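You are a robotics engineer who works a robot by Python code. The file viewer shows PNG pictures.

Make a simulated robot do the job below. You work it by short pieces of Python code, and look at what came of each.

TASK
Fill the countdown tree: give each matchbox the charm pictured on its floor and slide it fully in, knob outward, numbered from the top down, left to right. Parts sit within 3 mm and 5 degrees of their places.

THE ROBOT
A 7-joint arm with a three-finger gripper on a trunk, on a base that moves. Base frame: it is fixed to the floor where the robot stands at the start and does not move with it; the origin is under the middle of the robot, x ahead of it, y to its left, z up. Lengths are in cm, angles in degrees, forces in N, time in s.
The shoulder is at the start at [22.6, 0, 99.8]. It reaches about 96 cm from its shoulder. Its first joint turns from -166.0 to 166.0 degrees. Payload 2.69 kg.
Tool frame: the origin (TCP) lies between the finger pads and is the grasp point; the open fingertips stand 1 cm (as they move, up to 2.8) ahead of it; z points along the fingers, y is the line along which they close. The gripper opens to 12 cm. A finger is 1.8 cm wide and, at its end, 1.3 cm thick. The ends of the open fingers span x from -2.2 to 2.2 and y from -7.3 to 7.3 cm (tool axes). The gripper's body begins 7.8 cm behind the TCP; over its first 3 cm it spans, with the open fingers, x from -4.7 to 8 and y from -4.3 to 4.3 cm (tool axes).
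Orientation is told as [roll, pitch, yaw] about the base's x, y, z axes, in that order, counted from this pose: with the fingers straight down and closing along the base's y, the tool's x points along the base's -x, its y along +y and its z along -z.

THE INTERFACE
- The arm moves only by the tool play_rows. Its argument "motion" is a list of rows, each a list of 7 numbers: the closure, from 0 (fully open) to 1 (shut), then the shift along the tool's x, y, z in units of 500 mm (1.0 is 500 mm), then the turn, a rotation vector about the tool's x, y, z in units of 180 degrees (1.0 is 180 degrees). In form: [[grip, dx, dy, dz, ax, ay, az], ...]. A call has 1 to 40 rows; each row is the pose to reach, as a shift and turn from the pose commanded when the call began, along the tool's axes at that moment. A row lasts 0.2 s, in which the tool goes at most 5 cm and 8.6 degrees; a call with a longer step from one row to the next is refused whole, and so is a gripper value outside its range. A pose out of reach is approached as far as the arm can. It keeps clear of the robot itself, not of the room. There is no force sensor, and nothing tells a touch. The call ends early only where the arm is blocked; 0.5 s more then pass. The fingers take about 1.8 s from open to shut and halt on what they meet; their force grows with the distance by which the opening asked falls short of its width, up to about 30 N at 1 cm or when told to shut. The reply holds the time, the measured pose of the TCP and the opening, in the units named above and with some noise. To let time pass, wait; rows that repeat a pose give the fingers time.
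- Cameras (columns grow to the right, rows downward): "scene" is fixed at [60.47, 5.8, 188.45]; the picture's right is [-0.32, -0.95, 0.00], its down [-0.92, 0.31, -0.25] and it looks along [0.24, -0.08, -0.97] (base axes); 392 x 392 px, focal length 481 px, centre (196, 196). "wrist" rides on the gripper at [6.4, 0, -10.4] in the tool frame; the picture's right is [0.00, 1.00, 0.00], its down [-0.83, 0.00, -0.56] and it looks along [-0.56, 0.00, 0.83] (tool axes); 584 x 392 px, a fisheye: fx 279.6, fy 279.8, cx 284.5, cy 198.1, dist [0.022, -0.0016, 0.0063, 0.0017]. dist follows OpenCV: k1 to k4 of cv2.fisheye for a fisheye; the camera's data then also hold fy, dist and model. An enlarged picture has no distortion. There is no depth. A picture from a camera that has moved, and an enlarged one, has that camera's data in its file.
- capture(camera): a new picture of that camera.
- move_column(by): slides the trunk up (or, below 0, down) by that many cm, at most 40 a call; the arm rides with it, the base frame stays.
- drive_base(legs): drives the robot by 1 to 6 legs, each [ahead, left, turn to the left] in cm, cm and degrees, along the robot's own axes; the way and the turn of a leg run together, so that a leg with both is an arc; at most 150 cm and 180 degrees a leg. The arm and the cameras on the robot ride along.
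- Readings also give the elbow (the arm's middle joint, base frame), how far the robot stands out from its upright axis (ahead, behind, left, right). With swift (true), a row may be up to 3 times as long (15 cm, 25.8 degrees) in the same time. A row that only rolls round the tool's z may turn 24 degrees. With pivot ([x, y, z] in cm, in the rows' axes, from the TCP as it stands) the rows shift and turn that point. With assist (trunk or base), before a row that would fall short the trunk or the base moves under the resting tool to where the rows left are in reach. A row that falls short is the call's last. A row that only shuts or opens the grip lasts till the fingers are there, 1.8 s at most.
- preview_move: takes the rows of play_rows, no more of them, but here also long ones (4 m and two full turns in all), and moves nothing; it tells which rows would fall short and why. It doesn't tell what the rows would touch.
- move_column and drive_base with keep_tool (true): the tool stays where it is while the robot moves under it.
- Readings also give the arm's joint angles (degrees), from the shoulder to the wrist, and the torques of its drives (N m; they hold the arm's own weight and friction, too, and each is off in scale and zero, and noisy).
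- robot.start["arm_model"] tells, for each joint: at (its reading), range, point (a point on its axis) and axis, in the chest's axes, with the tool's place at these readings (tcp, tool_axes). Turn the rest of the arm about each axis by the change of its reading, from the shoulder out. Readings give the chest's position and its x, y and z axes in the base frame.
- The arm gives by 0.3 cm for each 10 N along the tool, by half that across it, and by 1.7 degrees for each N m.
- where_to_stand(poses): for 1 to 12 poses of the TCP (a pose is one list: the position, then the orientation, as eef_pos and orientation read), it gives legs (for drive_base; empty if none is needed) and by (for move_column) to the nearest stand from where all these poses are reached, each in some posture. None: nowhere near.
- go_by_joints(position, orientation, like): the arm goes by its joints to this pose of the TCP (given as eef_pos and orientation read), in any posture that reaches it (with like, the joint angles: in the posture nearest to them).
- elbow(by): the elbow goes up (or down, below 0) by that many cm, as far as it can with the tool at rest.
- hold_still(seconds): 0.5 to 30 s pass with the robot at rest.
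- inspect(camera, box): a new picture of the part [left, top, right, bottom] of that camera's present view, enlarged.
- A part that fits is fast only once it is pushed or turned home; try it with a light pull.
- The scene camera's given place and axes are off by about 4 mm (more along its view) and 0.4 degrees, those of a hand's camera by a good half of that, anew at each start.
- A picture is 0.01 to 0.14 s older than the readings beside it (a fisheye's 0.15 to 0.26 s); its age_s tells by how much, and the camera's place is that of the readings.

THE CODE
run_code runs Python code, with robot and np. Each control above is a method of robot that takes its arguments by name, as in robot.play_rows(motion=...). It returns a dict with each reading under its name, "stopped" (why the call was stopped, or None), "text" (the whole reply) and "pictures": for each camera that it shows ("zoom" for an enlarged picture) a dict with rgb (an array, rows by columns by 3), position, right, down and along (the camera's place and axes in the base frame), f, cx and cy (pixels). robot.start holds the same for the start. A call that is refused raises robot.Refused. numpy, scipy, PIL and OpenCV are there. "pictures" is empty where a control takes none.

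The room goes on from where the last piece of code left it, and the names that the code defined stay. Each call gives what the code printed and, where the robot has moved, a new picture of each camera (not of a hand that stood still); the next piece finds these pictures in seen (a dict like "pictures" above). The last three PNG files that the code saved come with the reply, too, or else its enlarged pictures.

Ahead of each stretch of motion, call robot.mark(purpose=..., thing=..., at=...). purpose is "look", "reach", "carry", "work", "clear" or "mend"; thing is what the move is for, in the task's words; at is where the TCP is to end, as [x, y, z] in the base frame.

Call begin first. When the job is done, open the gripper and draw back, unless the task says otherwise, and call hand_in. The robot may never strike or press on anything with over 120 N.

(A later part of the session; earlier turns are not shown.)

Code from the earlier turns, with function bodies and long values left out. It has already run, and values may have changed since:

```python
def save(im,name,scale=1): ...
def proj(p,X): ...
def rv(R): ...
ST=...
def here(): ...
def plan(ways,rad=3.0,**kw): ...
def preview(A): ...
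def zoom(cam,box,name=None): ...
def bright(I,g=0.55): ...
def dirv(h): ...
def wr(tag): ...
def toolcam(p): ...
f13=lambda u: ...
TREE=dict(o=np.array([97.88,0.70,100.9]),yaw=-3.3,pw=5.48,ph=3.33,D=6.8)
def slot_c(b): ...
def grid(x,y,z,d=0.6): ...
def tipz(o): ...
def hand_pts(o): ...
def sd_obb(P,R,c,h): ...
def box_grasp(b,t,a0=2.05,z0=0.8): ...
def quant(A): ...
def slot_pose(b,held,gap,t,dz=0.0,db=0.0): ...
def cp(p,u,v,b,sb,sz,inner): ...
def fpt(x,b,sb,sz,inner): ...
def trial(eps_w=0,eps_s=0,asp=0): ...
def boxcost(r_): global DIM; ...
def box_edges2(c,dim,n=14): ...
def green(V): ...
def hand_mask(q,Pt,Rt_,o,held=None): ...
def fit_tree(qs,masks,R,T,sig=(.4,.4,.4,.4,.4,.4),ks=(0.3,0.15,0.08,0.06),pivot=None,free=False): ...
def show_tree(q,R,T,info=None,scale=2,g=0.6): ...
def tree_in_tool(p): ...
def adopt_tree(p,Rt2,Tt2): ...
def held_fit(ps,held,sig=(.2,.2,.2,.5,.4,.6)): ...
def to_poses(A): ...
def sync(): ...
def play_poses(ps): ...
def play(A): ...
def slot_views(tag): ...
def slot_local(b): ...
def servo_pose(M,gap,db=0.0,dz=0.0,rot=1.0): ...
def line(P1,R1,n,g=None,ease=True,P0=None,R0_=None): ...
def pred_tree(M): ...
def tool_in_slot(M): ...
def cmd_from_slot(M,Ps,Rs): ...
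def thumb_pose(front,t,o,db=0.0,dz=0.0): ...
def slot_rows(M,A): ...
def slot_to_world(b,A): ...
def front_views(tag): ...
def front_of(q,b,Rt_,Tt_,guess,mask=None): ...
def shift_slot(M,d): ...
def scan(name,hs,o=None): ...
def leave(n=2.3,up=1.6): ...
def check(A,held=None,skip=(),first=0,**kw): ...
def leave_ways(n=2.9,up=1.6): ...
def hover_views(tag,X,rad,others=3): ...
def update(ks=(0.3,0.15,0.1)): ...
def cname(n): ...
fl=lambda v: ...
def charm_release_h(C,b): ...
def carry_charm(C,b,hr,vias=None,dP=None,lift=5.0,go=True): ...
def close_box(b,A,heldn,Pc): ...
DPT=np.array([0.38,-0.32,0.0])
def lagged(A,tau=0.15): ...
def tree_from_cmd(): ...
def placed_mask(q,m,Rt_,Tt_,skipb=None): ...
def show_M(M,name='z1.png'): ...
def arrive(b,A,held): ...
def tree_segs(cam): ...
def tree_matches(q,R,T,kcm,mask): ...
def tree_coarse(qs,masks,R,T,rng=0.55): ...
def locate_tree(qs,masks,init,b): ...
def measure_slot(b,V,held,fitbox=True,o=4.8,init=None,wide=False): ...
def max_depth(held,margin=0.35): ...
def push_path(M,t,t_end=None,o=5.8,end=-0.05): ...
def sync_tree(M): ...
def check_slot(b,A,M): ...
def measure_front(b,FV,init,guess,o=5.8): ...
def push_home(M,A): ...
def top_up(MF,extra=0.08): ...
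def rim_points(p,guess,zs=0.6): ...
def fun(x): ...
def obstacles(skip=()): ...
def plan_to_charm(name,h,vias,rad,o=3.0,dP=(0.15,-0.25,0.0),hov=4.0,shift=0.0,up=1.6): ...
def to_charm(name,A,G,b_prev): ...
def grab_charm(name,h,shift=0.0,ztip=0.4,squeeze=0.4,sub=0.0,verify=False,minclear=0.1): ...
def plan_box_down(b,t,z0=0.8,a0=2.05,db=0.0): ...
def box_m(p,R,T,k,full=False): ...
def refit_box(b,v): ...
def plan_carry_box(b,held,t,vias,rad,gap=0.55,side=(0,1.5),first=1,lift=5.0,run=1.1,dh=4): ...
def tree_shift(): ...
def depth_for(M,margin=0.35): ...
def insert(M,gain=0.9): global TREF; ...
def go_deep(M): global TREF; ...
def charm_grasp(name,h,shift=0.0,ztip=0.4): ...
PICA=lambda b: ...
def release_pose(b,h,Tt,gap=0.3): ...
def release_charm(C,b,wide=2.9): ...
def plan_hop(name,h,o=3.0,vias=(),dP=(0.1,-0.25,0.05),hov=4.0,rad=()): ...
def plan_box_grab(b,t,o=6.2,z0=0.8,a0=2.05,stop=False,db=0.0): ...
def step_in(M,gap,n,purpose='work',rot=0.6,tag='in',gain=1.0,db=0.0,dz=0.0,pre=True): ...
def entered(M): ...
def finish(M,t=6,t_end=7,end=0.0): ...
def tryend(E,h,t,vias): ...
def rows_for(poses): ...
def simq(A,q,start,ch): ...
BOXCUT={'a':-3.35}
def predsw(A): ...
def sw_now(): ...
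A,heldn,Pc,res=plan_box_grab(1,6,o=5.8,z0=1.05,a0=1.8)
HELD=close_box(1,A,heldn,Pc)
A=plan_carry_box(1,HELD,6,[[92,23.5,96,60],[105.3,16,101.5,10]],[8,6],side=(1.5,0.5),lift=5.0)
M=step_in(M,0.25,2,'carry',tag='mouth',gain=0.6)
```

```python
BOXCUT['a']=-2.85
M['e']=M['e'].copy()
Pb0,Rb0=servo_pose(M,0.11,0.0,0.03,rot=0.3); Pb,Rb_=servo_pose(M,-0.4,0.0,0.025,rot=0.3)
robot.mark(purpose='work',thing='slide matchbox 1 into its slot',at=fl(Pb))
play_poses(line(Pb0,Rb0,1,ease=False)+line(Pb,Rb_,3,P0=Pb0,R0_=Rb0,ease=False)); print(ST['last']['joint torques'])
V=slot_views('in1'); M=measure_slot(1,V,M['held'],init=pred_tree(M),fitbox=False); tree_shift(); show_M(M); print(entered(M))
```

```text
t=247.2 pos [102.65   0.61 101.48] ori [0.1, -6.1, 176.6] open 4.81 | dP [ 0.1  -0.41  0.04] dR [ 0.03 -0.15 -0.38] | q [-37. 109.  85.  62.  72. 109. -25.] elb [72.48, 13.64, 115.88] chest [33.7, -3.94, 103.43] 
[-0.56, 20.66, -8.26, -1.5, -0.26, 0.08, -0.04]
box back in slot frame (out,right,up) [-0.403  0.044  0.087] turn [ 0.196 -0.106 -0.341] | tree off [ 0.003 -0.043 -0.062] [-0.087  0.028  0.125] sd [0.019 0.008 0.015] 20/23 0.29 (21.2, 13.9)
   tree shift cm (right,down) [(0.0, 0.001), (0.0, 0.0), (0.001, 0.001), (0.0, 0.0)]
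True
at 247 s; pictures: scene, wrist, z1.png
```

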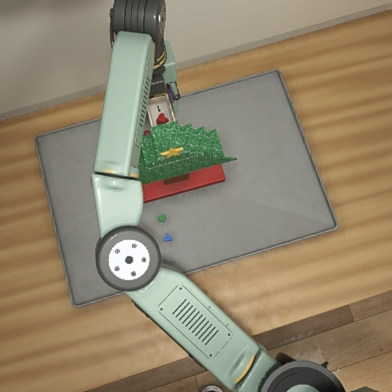

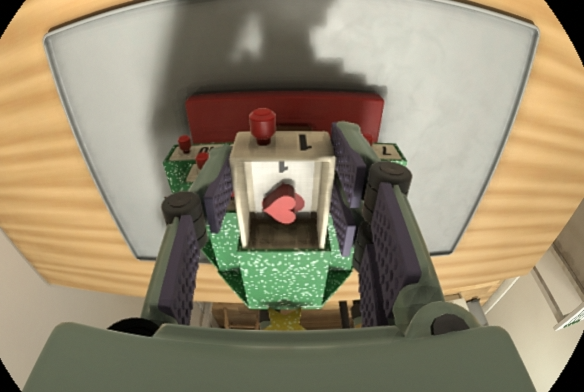

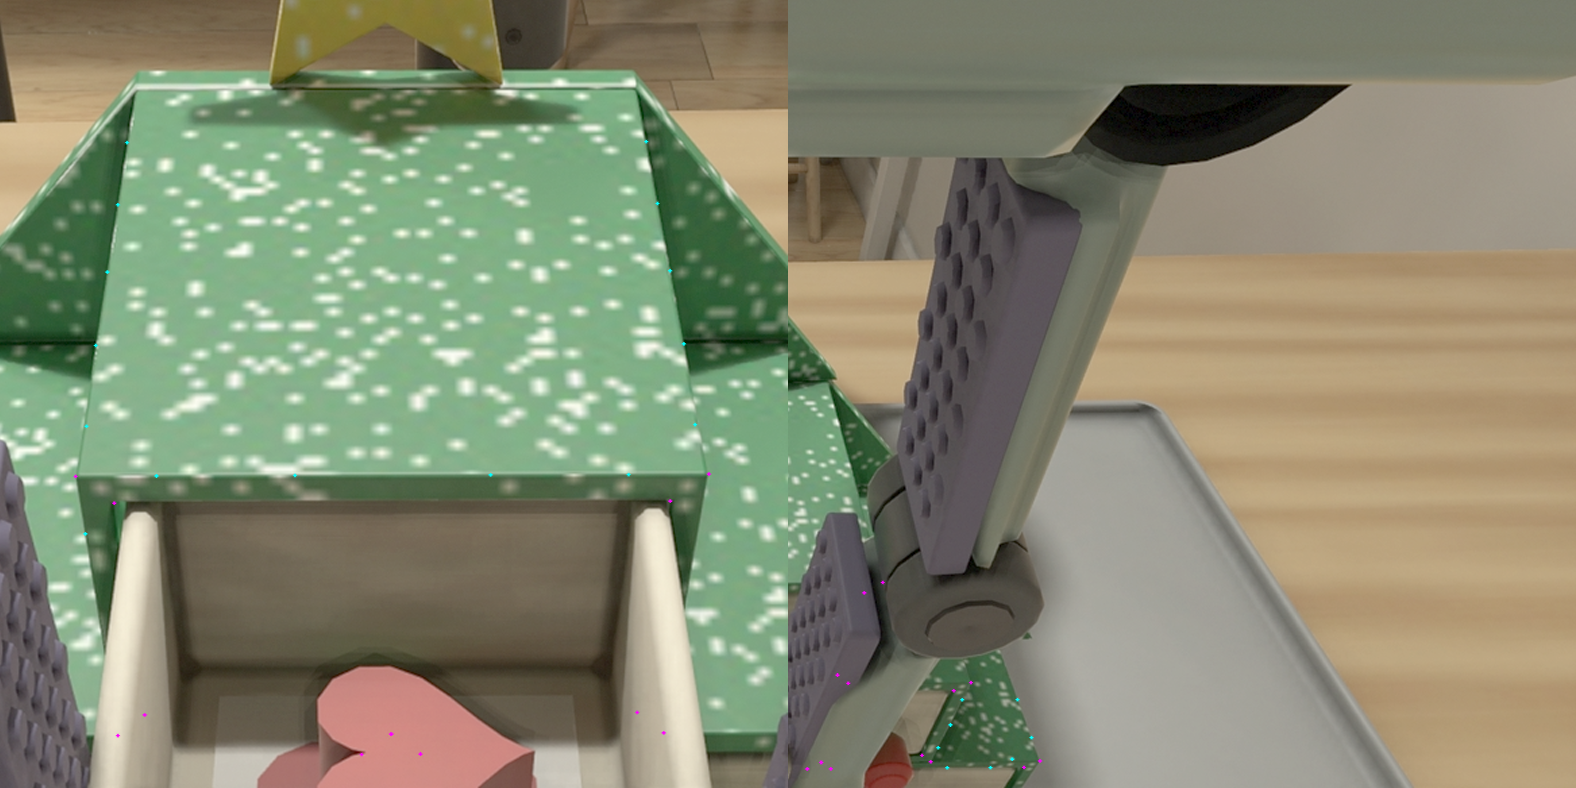

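```python
a=here(); d=depth_for(M); a[:3]-=dirv(TREE['yaw'])*(d+M['e'][0]); r=check(np.array([a]),skip=('floor',))
if r[0][1][0]>0.2:
    BOXCUT['a']=-3.35+d-0.3; M=go_deep(M); check_slot(1,push_path(M,6,7,end=0.0),M)
BOXCUT['a']=-3.35
```

```text
clear: finger-row1 0.38@0, finger-row2 1.40@0, link-row1 2.33@0, finger-knob3 2.36@0, finger-knob2 2.36@1, finger-row3 4.67@1 | arm [('shelf', (9.16, 0.0)), ('wall', (10.83, 0.0))]
   q min [-41. 109.  83.  69.  71. 108. -28.] max [-41. 109.  83.  69.  71. 108. -28.] ikerr 0.00 sw 84
depth 2.622419273412018
t=248.6 pos [100.44   0.8  101.51] ori [0.1, -6.1, 176.6] open 4.81 | dP [ 0.1  -0.29  0.1 ] dR [ 0.09 -0.19 -0.48] | q [-42. 110.  83.  70.  71. 108. -28.] elb [71.2, 15.59, 116.08] chest [33.69, -3.94, 103.43] 
   torques [-0.13, 19.8, -7.7, -2.03, -0.23, 0.26, 0.0]
box back in slot frame (out,right,up) [-2.219 -0.003  0.024] turn [ 0.167 -0.106 -0.237] | tree off [-0.404  0.012  0.023] [-0.03   0.031 -0.001] sd [0.029 0.008 0.021] 14/15 0.13 (12.9, 7.3)
   tree shift cm (right,down) [(0.0, 0.0), (0.0, 0.0), (0.0, 0.0), (0.0, 0.0)]
clear: finger-row1 0.77@1, finger-row2 1.02@15, finger-knob2 2.48@14.5, finger-knob3 2.48@14.5, link-row1 2.48@15, body-wall 3.61@6 | arm [('wall', (5.92, 6.0)), ('shelf', (9.04, 0.0))]
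   q min [-40. 109.  83.  52.  70. 108. -32.] max [-29. 110.  87.  69.  74. 109. -21.] ikerr 0.00 sw 84
at 249 s; pictures: scene, wrist, z1.png
```

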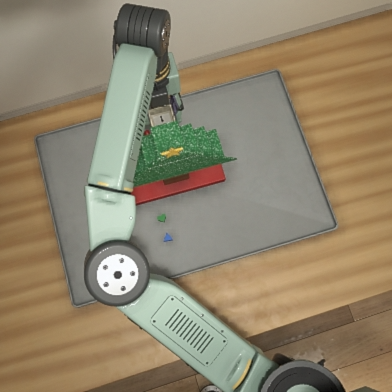

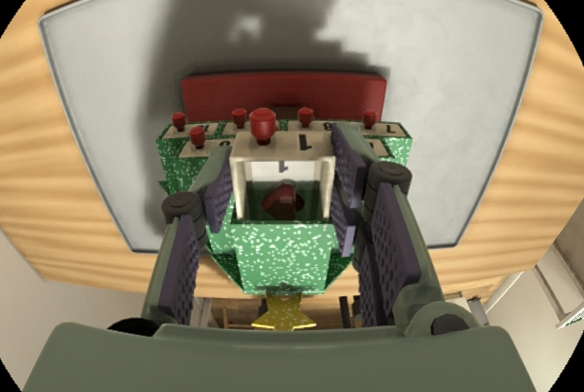

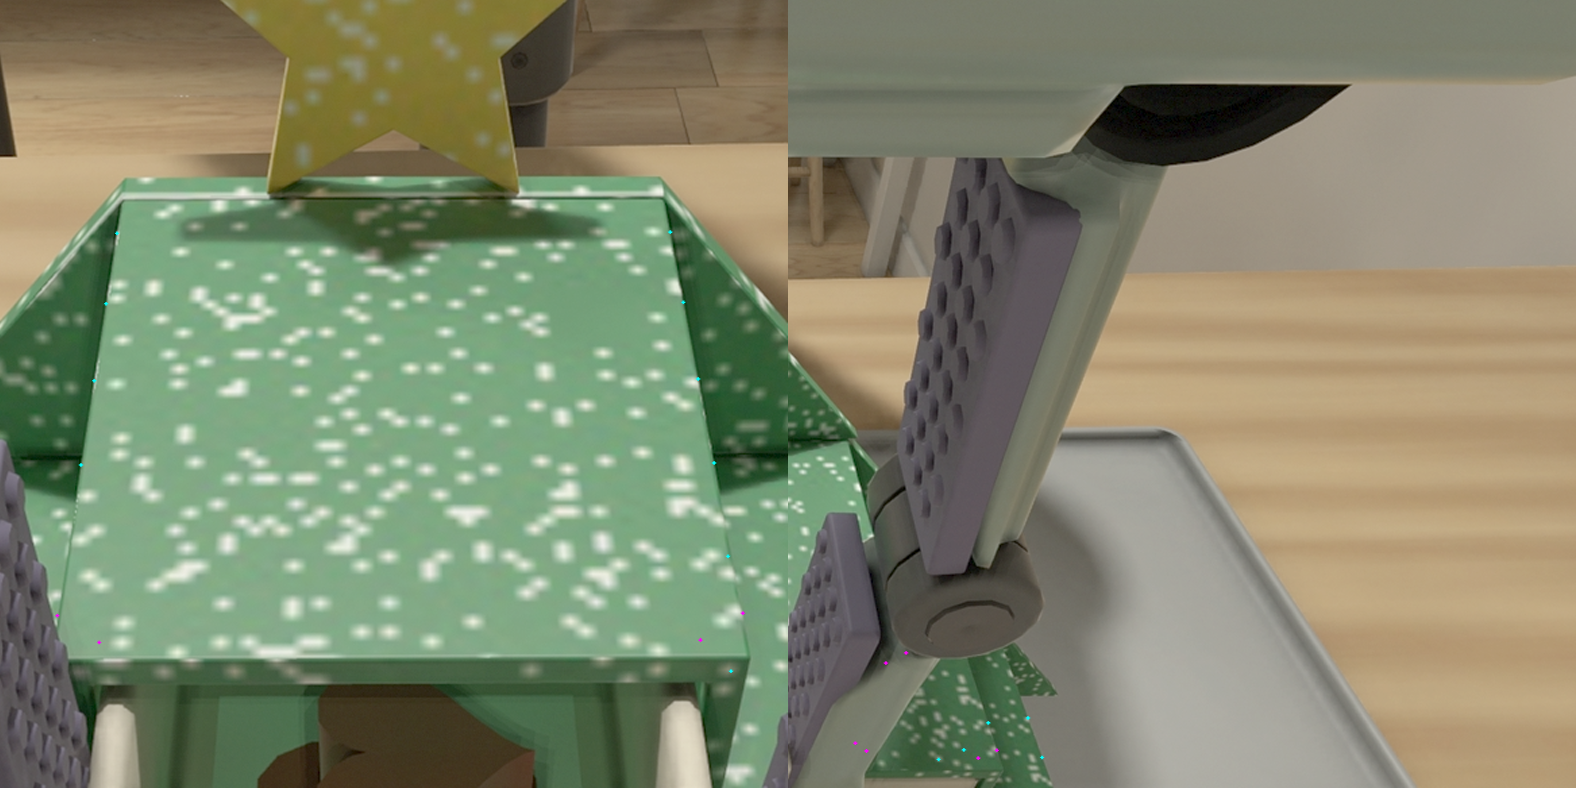

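```python
BOXCUT['a']=-0.2
for d0 in ([0.45,0.0,0.0],[0.38,0,-0.05],[0.5,0,0.05]):
    init=(M['Rt'],M['Tt']+M['Rt']@np.array(d0))
    qs=M['qs']; masks=[placed_mask(q,hand_mask(q,np.zeros(3),np.eye(3),4.8,M['held']),*init) for q in qs]
    Rt_,Tt_,ti=fit_tree(qs,masks,*init,sig=(.3,.3,.3,.3,.25,.4),ks=(0.15,0.1,0.08,0.06,0.05),pivot=slot_local(1))
    Rb,Tb=M['held']; e=Rt_.T@(Tb+Rb@[-3.3,0,1.3]-Tt_)-slot_local(1); print(np.round(e,3),np.degrees(rv(Rt_.T@Rb)),ti['n'],ti['res'],ti['sd'][:3],[(m[4],m[5]) for q,mm in ti['Ms'] for m in mm])
    if d0[0]==0.45: M2=dict(M,Rt=Rt_,Tt=Tt_,ti=ti,e=e,er=np.degrees(rv(Rt_.T@Rb)))
BOXCUT['a']=-3.35
show_M(M2)
```

```text
[-2.69 -0.    0.03] [ 0.15 -0.23 -0.27] 20 0.2702669136816562 [0.02 0.01 0.02] [('it', 1), ('it', 1), ('it', 1), ('it', 1), ('step', 1), ('side', 1), ('side', 1), ('side', 1), ('step', 1), ('step', 1), ('os', 1), ('side', 1), ('side', 1), ('side', 1), ('side', 1), ('side', 1), ('step', 6), ('side', 6), ('side', 10), ('itp', 6)]
[-2.69 -0.    0.03] [ 0.15 -0.24 -0.27] 20 0.26985375896734115 [0.02 0.01 0.02] [('it', 1), ('it', 1), ('it', 1), ('it', 1), ('step', 1), ('side', 1), ('side', 1), ('side', 1), ('step', 1), ('step', 1), ('os', 1), ('side', 1), ('side', 1), ('side', 1), ('side', 1), ('side', 1), ('step', 6), ('side', 6), ('side', 10), ('itp', 6)]
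[-2.7  -0.    0.03] [ 0.15 -0.23 -0.27] 20 0.2601687608760367 [0.02 0.01 0.02] [('it', 1), ('it', 1), ('it', 1), ('it', 1), ('step', 1), ('side', 1), ('side', 1), ('side', 1), ('step', 1), ('step', 1), ('os', 1), ('side', 1), ('side', 1), ('side', 1), ('side', 1), ('side', 1), ('step', 6), ('side', 6), ('side', 10), ('itp', 6)]
at 249 s; pictures: z1.png
```

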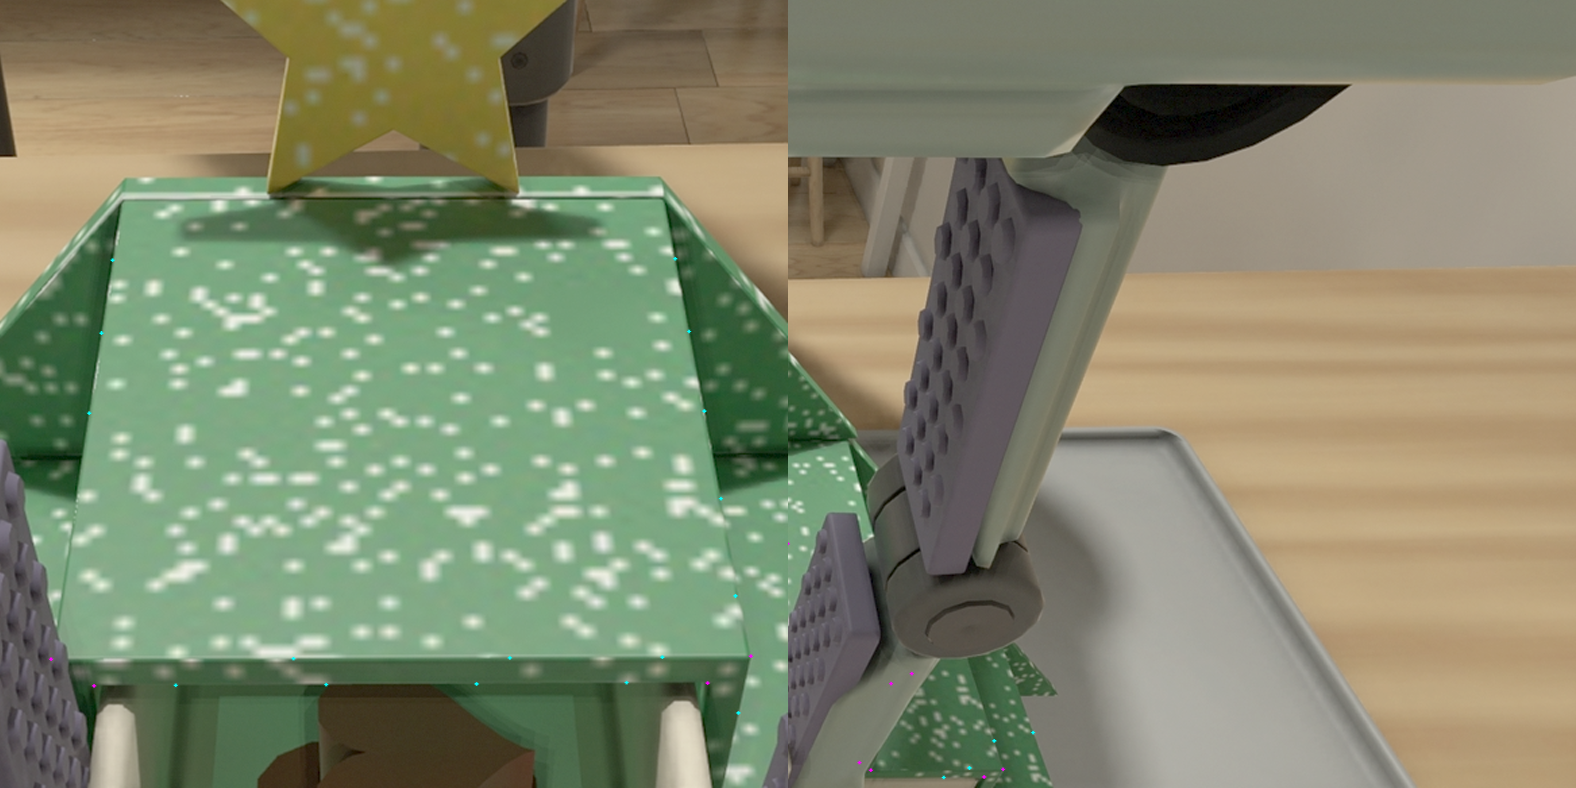

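```python
M=M2; A=push_path(M,6,7,end=0.01); check_slot(1,A,M)
MF=push_home(M,A)
```

```text
clear: finger-row1 0.32@1, finger-row2 1.02@14, finger-knob2 2.48@13.5, finger-knob3 2.48@13.5, link-row1 2.49@14, body-wall 4.08@6 | arm [('wall', (6.4, 6.0)), ('shelf', (9.02, 1.0))]
   q min [-41. 109.  83.  54.  70. 108. -32.] max [-30. 110.  87.  69.  74. 109. -22.] ikerr 0.00 sw 84
t=251.9 pos [100.4   -1.84 100.99] ori [0.1, -7.3, 177.3] open 5.81 | dP [ 0.18 -0.32  0.2 ] dR [ 0.03 -0.19 -0.3 ] | q [-39. 109.  84.  69.  70. 108. -32.] elb [72.21, 14.16, 115.54] chest [33.68, -3.94, 103.43] 
   torques [0.09, 19.81, -8.0, -2.24, -0.27, 0.31, 0.03]
   tree shift cm (right,down) [(0.0, 0.0), (0.0, 0.0), (0.001, 0.0), (0.0, 0.0)]
front 0.141 (n=9), by the thumb 0.173, thumb off knob [-0.04 -0.01] | tree [0.01 0.01 0.01] 66 0.65 (58.5, 51.7)
at 252 s; pictures: scene, wrist, z2.png
```

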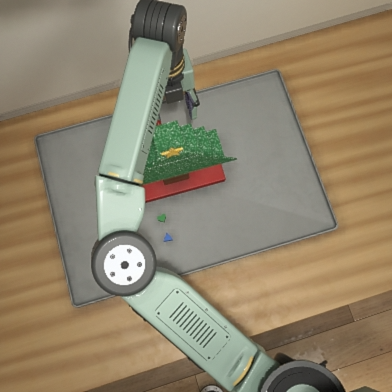

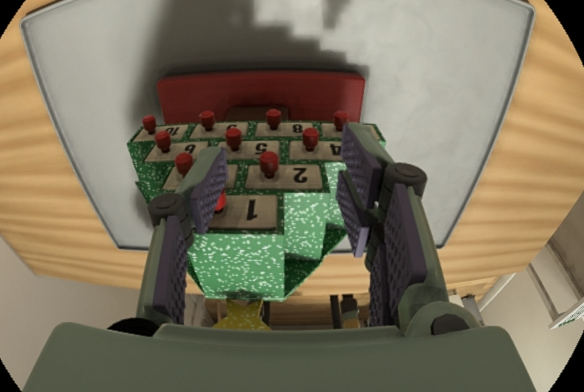

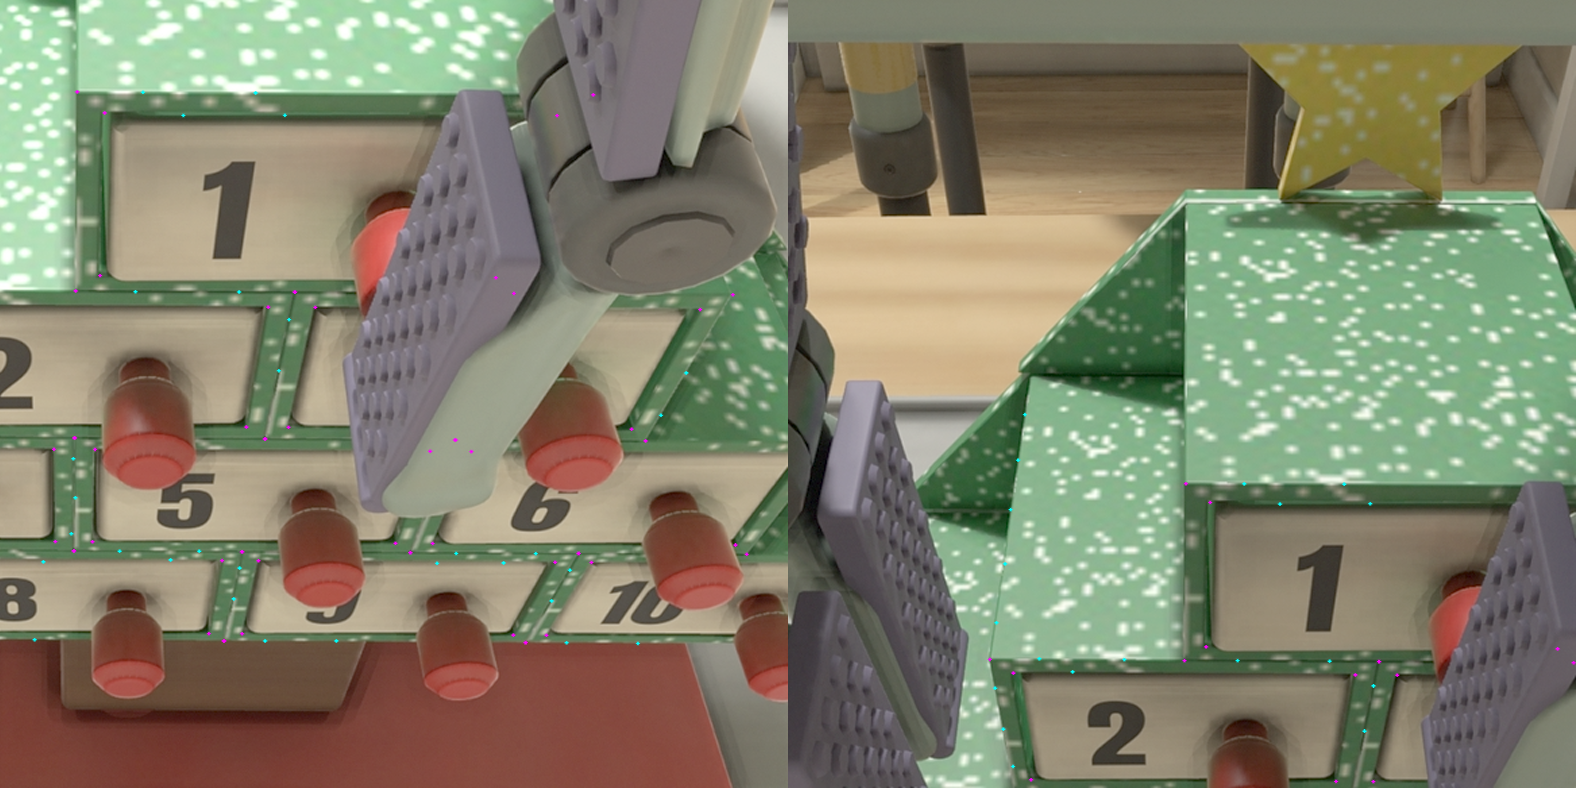

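```python
MF=top_up(MF,0.0)
```

```text
t=252.4 pos [100.34  -1.91 100.84] ori [0.1, -7.3, 177.3] open 5.81 | dP [ 0.29 -0.4   0.05] dR [ 0.03 -0.19 -0.3 ] | q [-39. 109.  84.  70.  70. 108. -32.] elb [72.04, 14.53, 115.72] chest [33.71, -3.95, 103.43] 
   torques [-1.07, 19.76, -7.72, -1.79, -0.47, 0.7, -0.11]
   tree shift cm (right,down) [(0.0, 0.001), (0.0, 0.001), (0.001, 0.001), (0.0, 0.001)]
front 0.050 (n=9), by the thumb 0.045, thumb off knob [-0.05 -0.06] | tree [0.01 0.01 0.01] 65 0.85 (59.6, 49.8)
at 252 s; pictures: scene, wrist, z2.png
```

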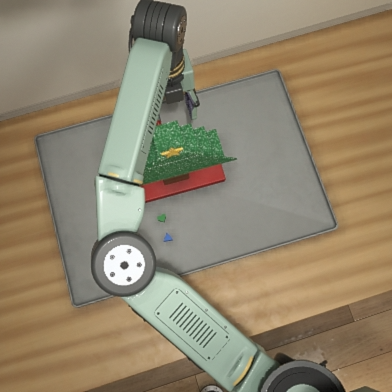

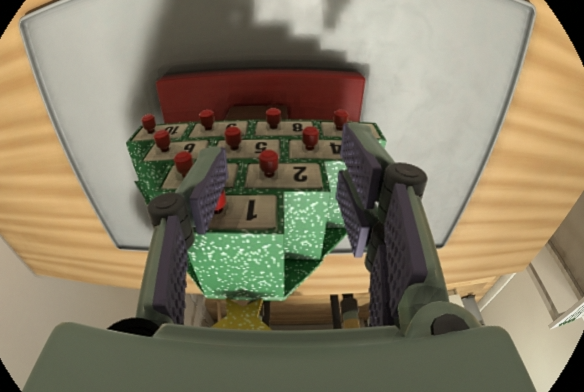

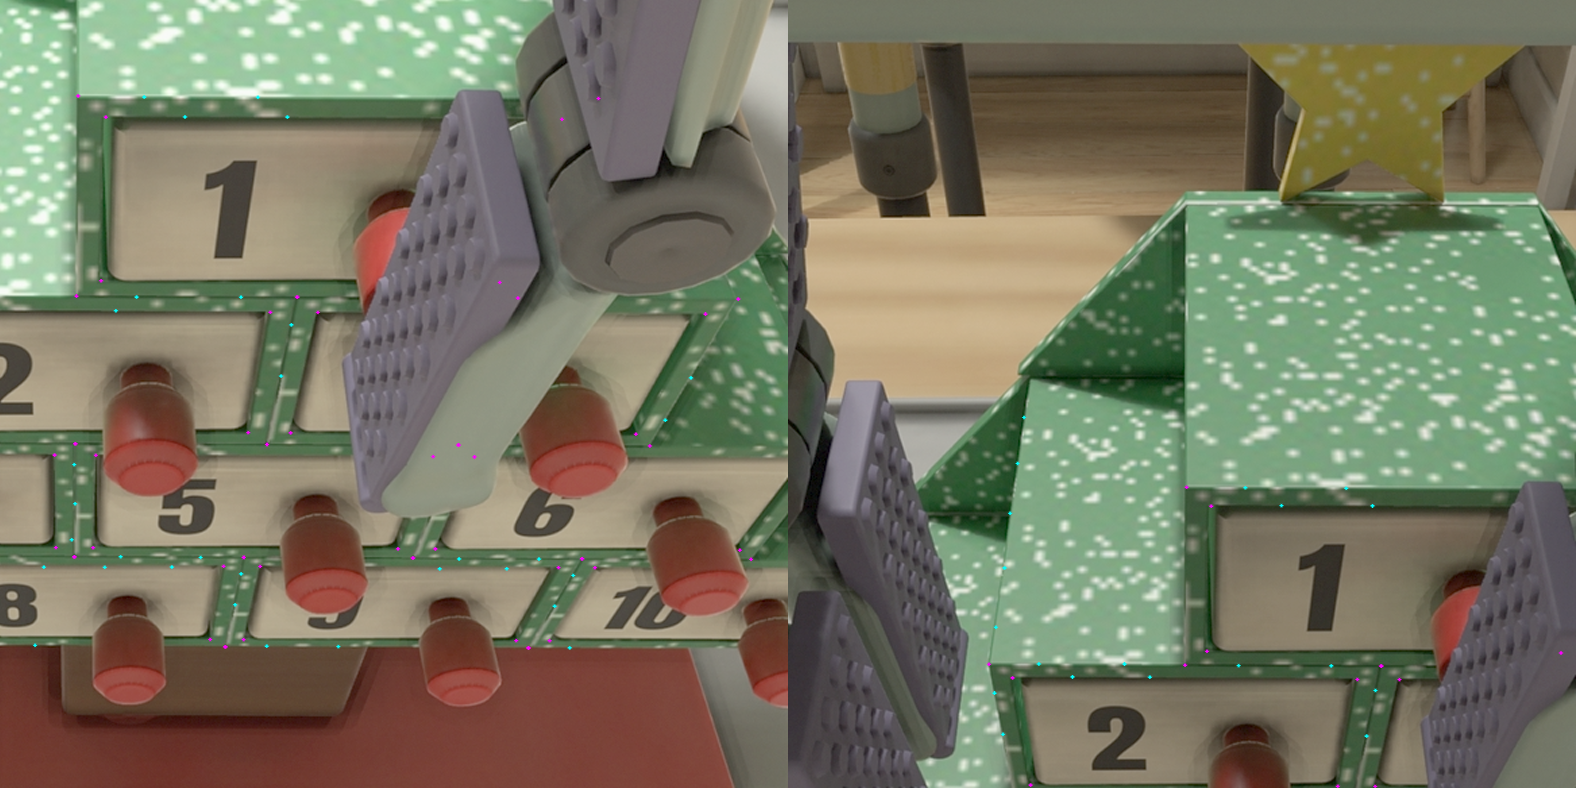

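```python
ST['dP']=DPT.copy(); o=here()[5]
A=plan([[*leave(1.6,0),ST['h'],ST['t'],o+0.6],[105.6,1.2,103.0,-3,8,12.0]],rad=[1.0],v=2.5,ramp=(2.5,3))
print(np.round(A,1),preview(A)); check(A,skip=('floor',),first=1); check(lagged(A),skip=('floor',),first=3,sub=1,arm=False)
```

```text
[[100.5  -1.5 100.8  -2.4   7.5   6. ]
 [101.6  -1.4 100.9  -2.4   7.5   6.6]
 [102.6  -0.9 101.3  -2.5   7.6   7.8]
 [103.5  -0.3 101.8  -2.7   7.7   9. ]
 [104.4   0.3 102.3  -2.8   7.8  10.2]
 [105.    0.8 102.7  -2.9   7.9  11.2]
 [105.5   1.1 102.9  -3.    8.   11.8]
 [105.6   1.2 103.   -3.    8.   12. ]] every row is in reach
clear: finger-knob1 0.39@0, finger-row2 1.12@0, finger-row1 1.89@0, finger-knob3 2.33@0, finger-knob2 2.51@0, link-row1 2.71@0 | arm [('wall', (4.86, 7.0)), ('shelf', (7.69, 7.0))]
   q min [-38. 109.  84.  43.  70. 109. -31.] max [-27. 110.  89.  68.  75. 113. -16.] ikerr 0.00 sw 84
clear: finger-knob1 0.48@0, finger-row2 1.21@0, finger-row1 2.00@0, finger-knob3 2.34@0, finger-knob2 2.57@0, link-row1 2.82@0 | arm []
at 252 s; pictures: scene, wrist
```

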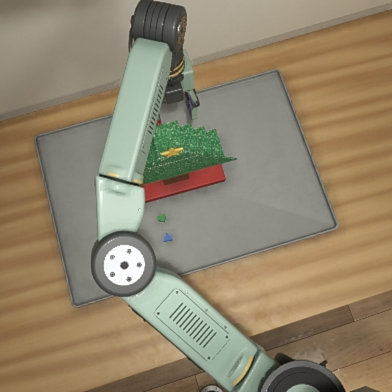

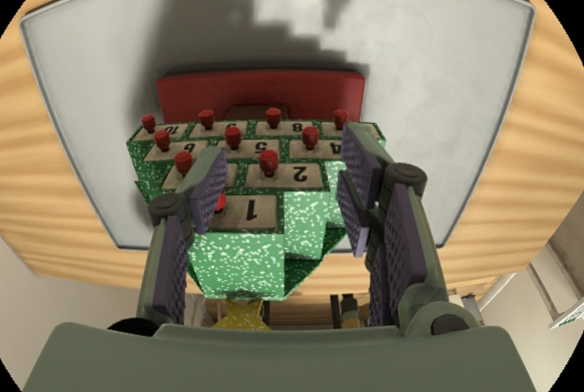

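```python
robot.mark(purpose='clear',thing='countdown tree',at=fl(A[-1][:3])); play(A); tree_shift()
wr('final'); VF=[zoom('wrist',b) for b in ([165,110,405,350],[235,200,335,300],[235,135,335,235],[165,135,285,255],[285,135,405,255])]
save(np.rot90(bright(VF[0]['rgb'],0.85),2),'z1.png',1.8)
```

```text
t=254.3 pos [105.65   0.95 103.06] ori [0.0, -8.1, 176.9] open 12.01 | dP [ 0.05 -0.25  0.06] dR [ 0.01  0.1  -0.1 ] | q [-28. 110.  88.  44.  74. 113. -16.] elb [75.18, 8.49, 115.96] chest [33.69, -3.94, 103.43] 
   tree shift cm (right,down) [(0.0, 0.001), (0.001, 0.001), (0.001, 0.001), (0.0, 0.001)]
at 254 s; pictures: scene, wrist, z1.png
```

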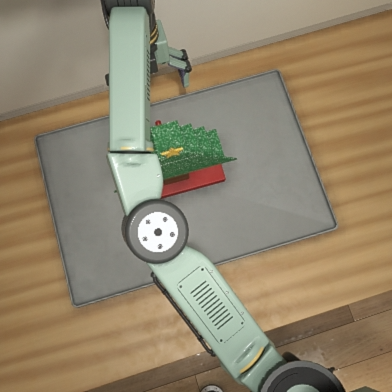

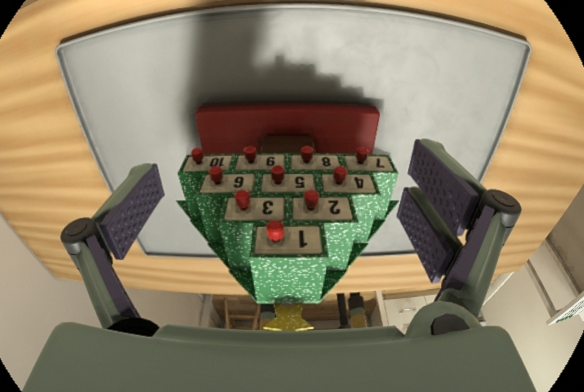

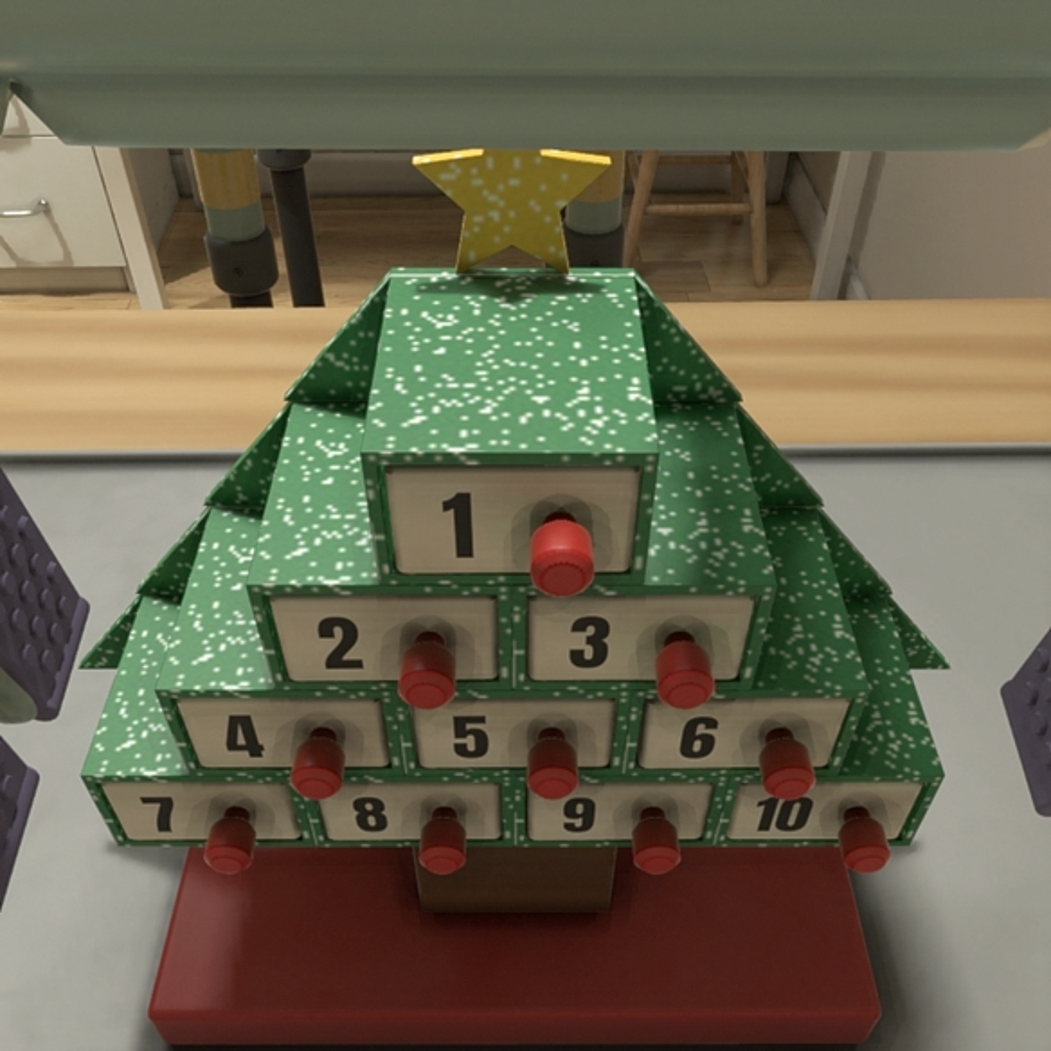

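```python
qs=[toolcam(p) for p in VF[1:]]; init=pred_tree(MF)
masks=[placed_mask(q,np.zeros(q['rgb'].shape[:2],np.uint8),*init) for q in qs]
Rt_,Tt_,ti=locate_tree(qs,masks,init,5); print(ti['n'],ti['res'],ti['sd'][:3])
for b in range(1,11):
    out=[]
    for q,m in zip(qs,masks):
        u=proj(q,Tt_+Rt_@(slot_local(b)+[0,-1,-1.35]))
        if 60<u[0]<524 and 30<u[1]<554:
            try:
                f,n=front_of(q,b,Rt_,Tt_,0.03,m)
                if n>=4: out.append('%.2f(n=%d)'%(f,n))
            except Exception as e: pass
    print(b,out)
save(np.hstack([np.rot90(bright(VF[i]['rgb'],0.85),2) for i in (4,3)]),'z1.png',1.35)
g=zoom('scene',[100,110,260,270]); save(g['rgb'],'z2.png',2)
```

```text
161 0.7523313242154023 [0.   0.   0.01]
1 ['0.05(n=9)', '0.05(n=9)', '0.05(n=8)']
2 ['0.05(n=9)']
3 ['0.03(n=8)', '0.03(n=8)']
4 ['0.03(n=8)']
5 ['0.03(n=9)', '0.03(n=8)']
6 ['0.05(n=8)']
7 ['0.03(n=7)']
8 ['0.03(n=9)', '0.03(n=9)']
9 ['0.04(n=8)', '0.04(n=8)']
10 ['0.01(n=8)']
at 254 s; pictures: z1.png, z2.png
```

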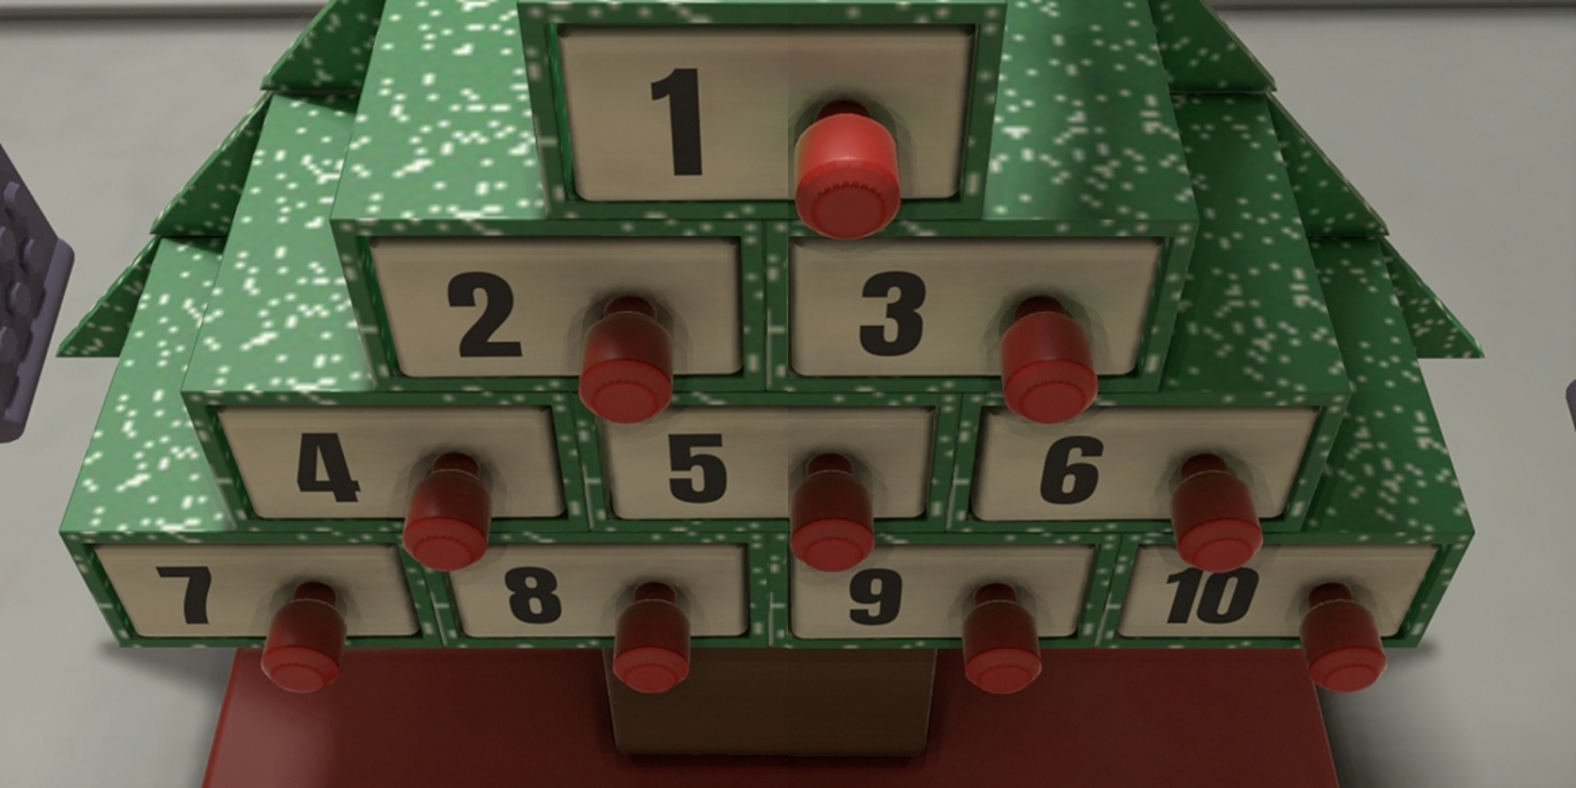

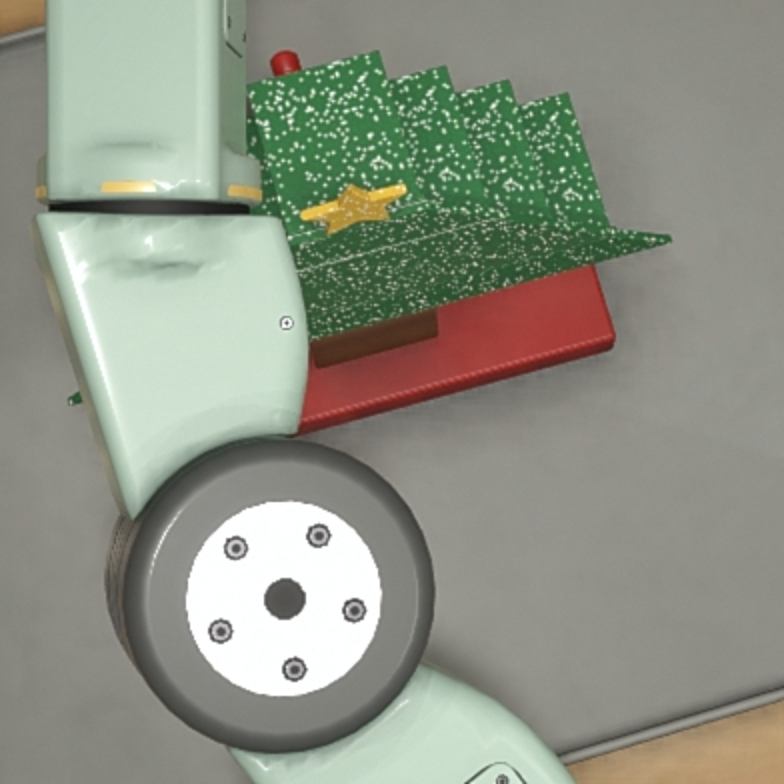

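```python
A=plan([[105.0,16,105,-3,4,12.0],[99,25,106,-3,0,12.0]],rad=[6])
s=preview(A); print(len(A),s); r=check(A,skip=('floor',))
if 'every row' in s and r[0][1][0]>2.0:
    robot.mark(purpose='clear',thing='countdown tree',at=fl(A[-1][:3])); play(A); tree_shift()
    g=zoom('scene',[100,100,270,270]); g0=robot.start['pictures']['scene']
    now=robot.capture(camera='scene')['pictures']['scene']
    save(np.hstack([g0['rgb'],now['rgb']]),'z1.png',2); save(g['rgb'],'z2.png',2)
```

```text
10 every row is in reach
clear: body-wall 2.91@0, arm-shelf 4.48@10, arm-wall 4.86@0, finger-knob1 5.00@3, body-shelf 5.00@10, finger-row1 5.60@4 | arm [('shelf', (4.48, 10.0)), ('wall', (4.86, 0.0))]
   q min [-55. 110.  85.  40.  74. 108. -16.] max [-27. 113.  89.  52.  77. 113.   3.] ikerr 0.00 sw 84
t=256.6 pos [ 99.16  24.7  106.02] ori [0.3, 0.0, 176.6] open 12.01 | dP [ 0.16 -0.3   0.02] dR [-0.3   0.02 -0.4 ] | q [-56. 112.  84.  52.  76. 108.   3.] elb [65.32, 21.17, 117.56] chest [33.69, -3.94, 103.43] 
   tree shift cm (right,down) [(0.0, 0.001), (0.001, 0.001), (0.001, 0.001), (0.0, 0.001)]
at 257 s; pictures: scene, wrist, z1.png, z2.png
```

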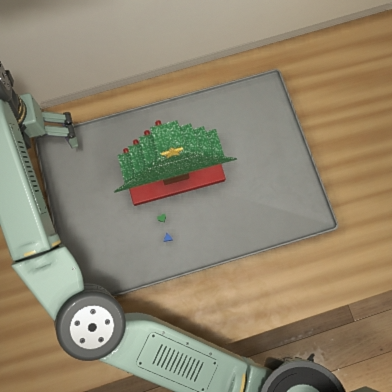

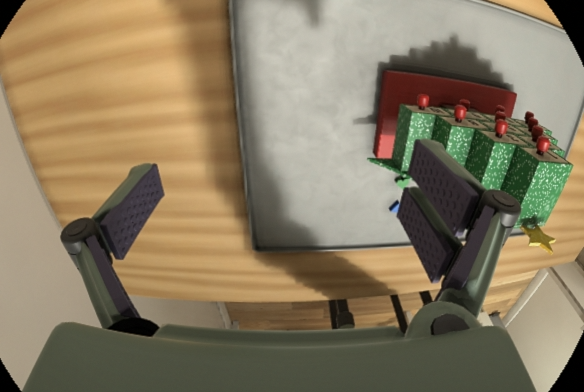

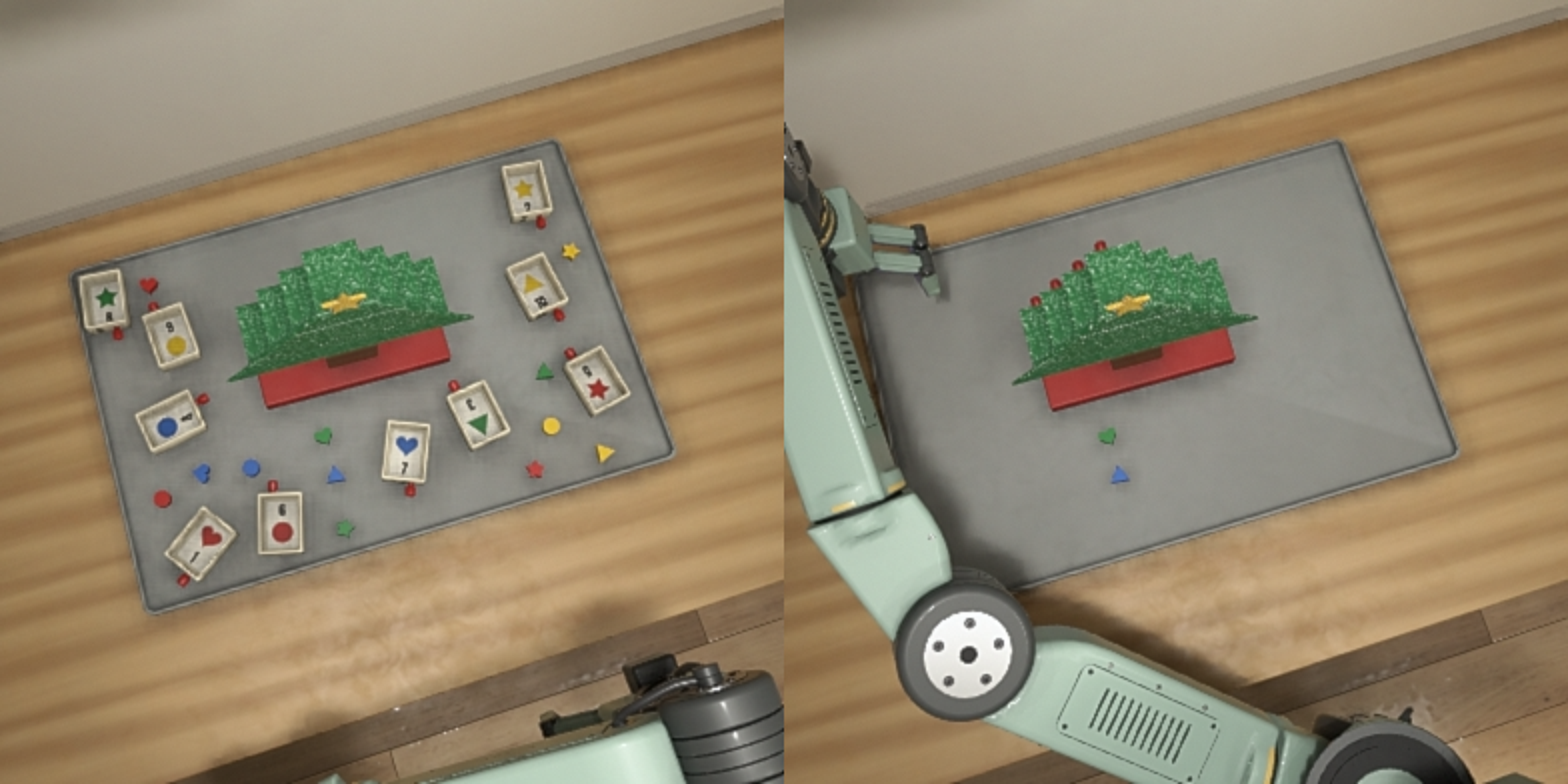

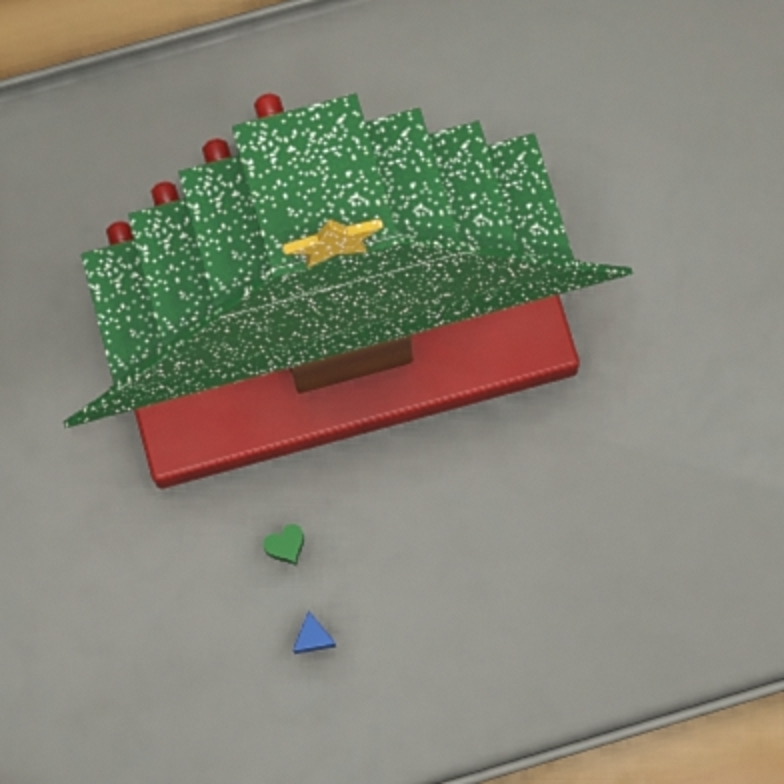

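Request:
hand_in()

```text
Handed in.
```

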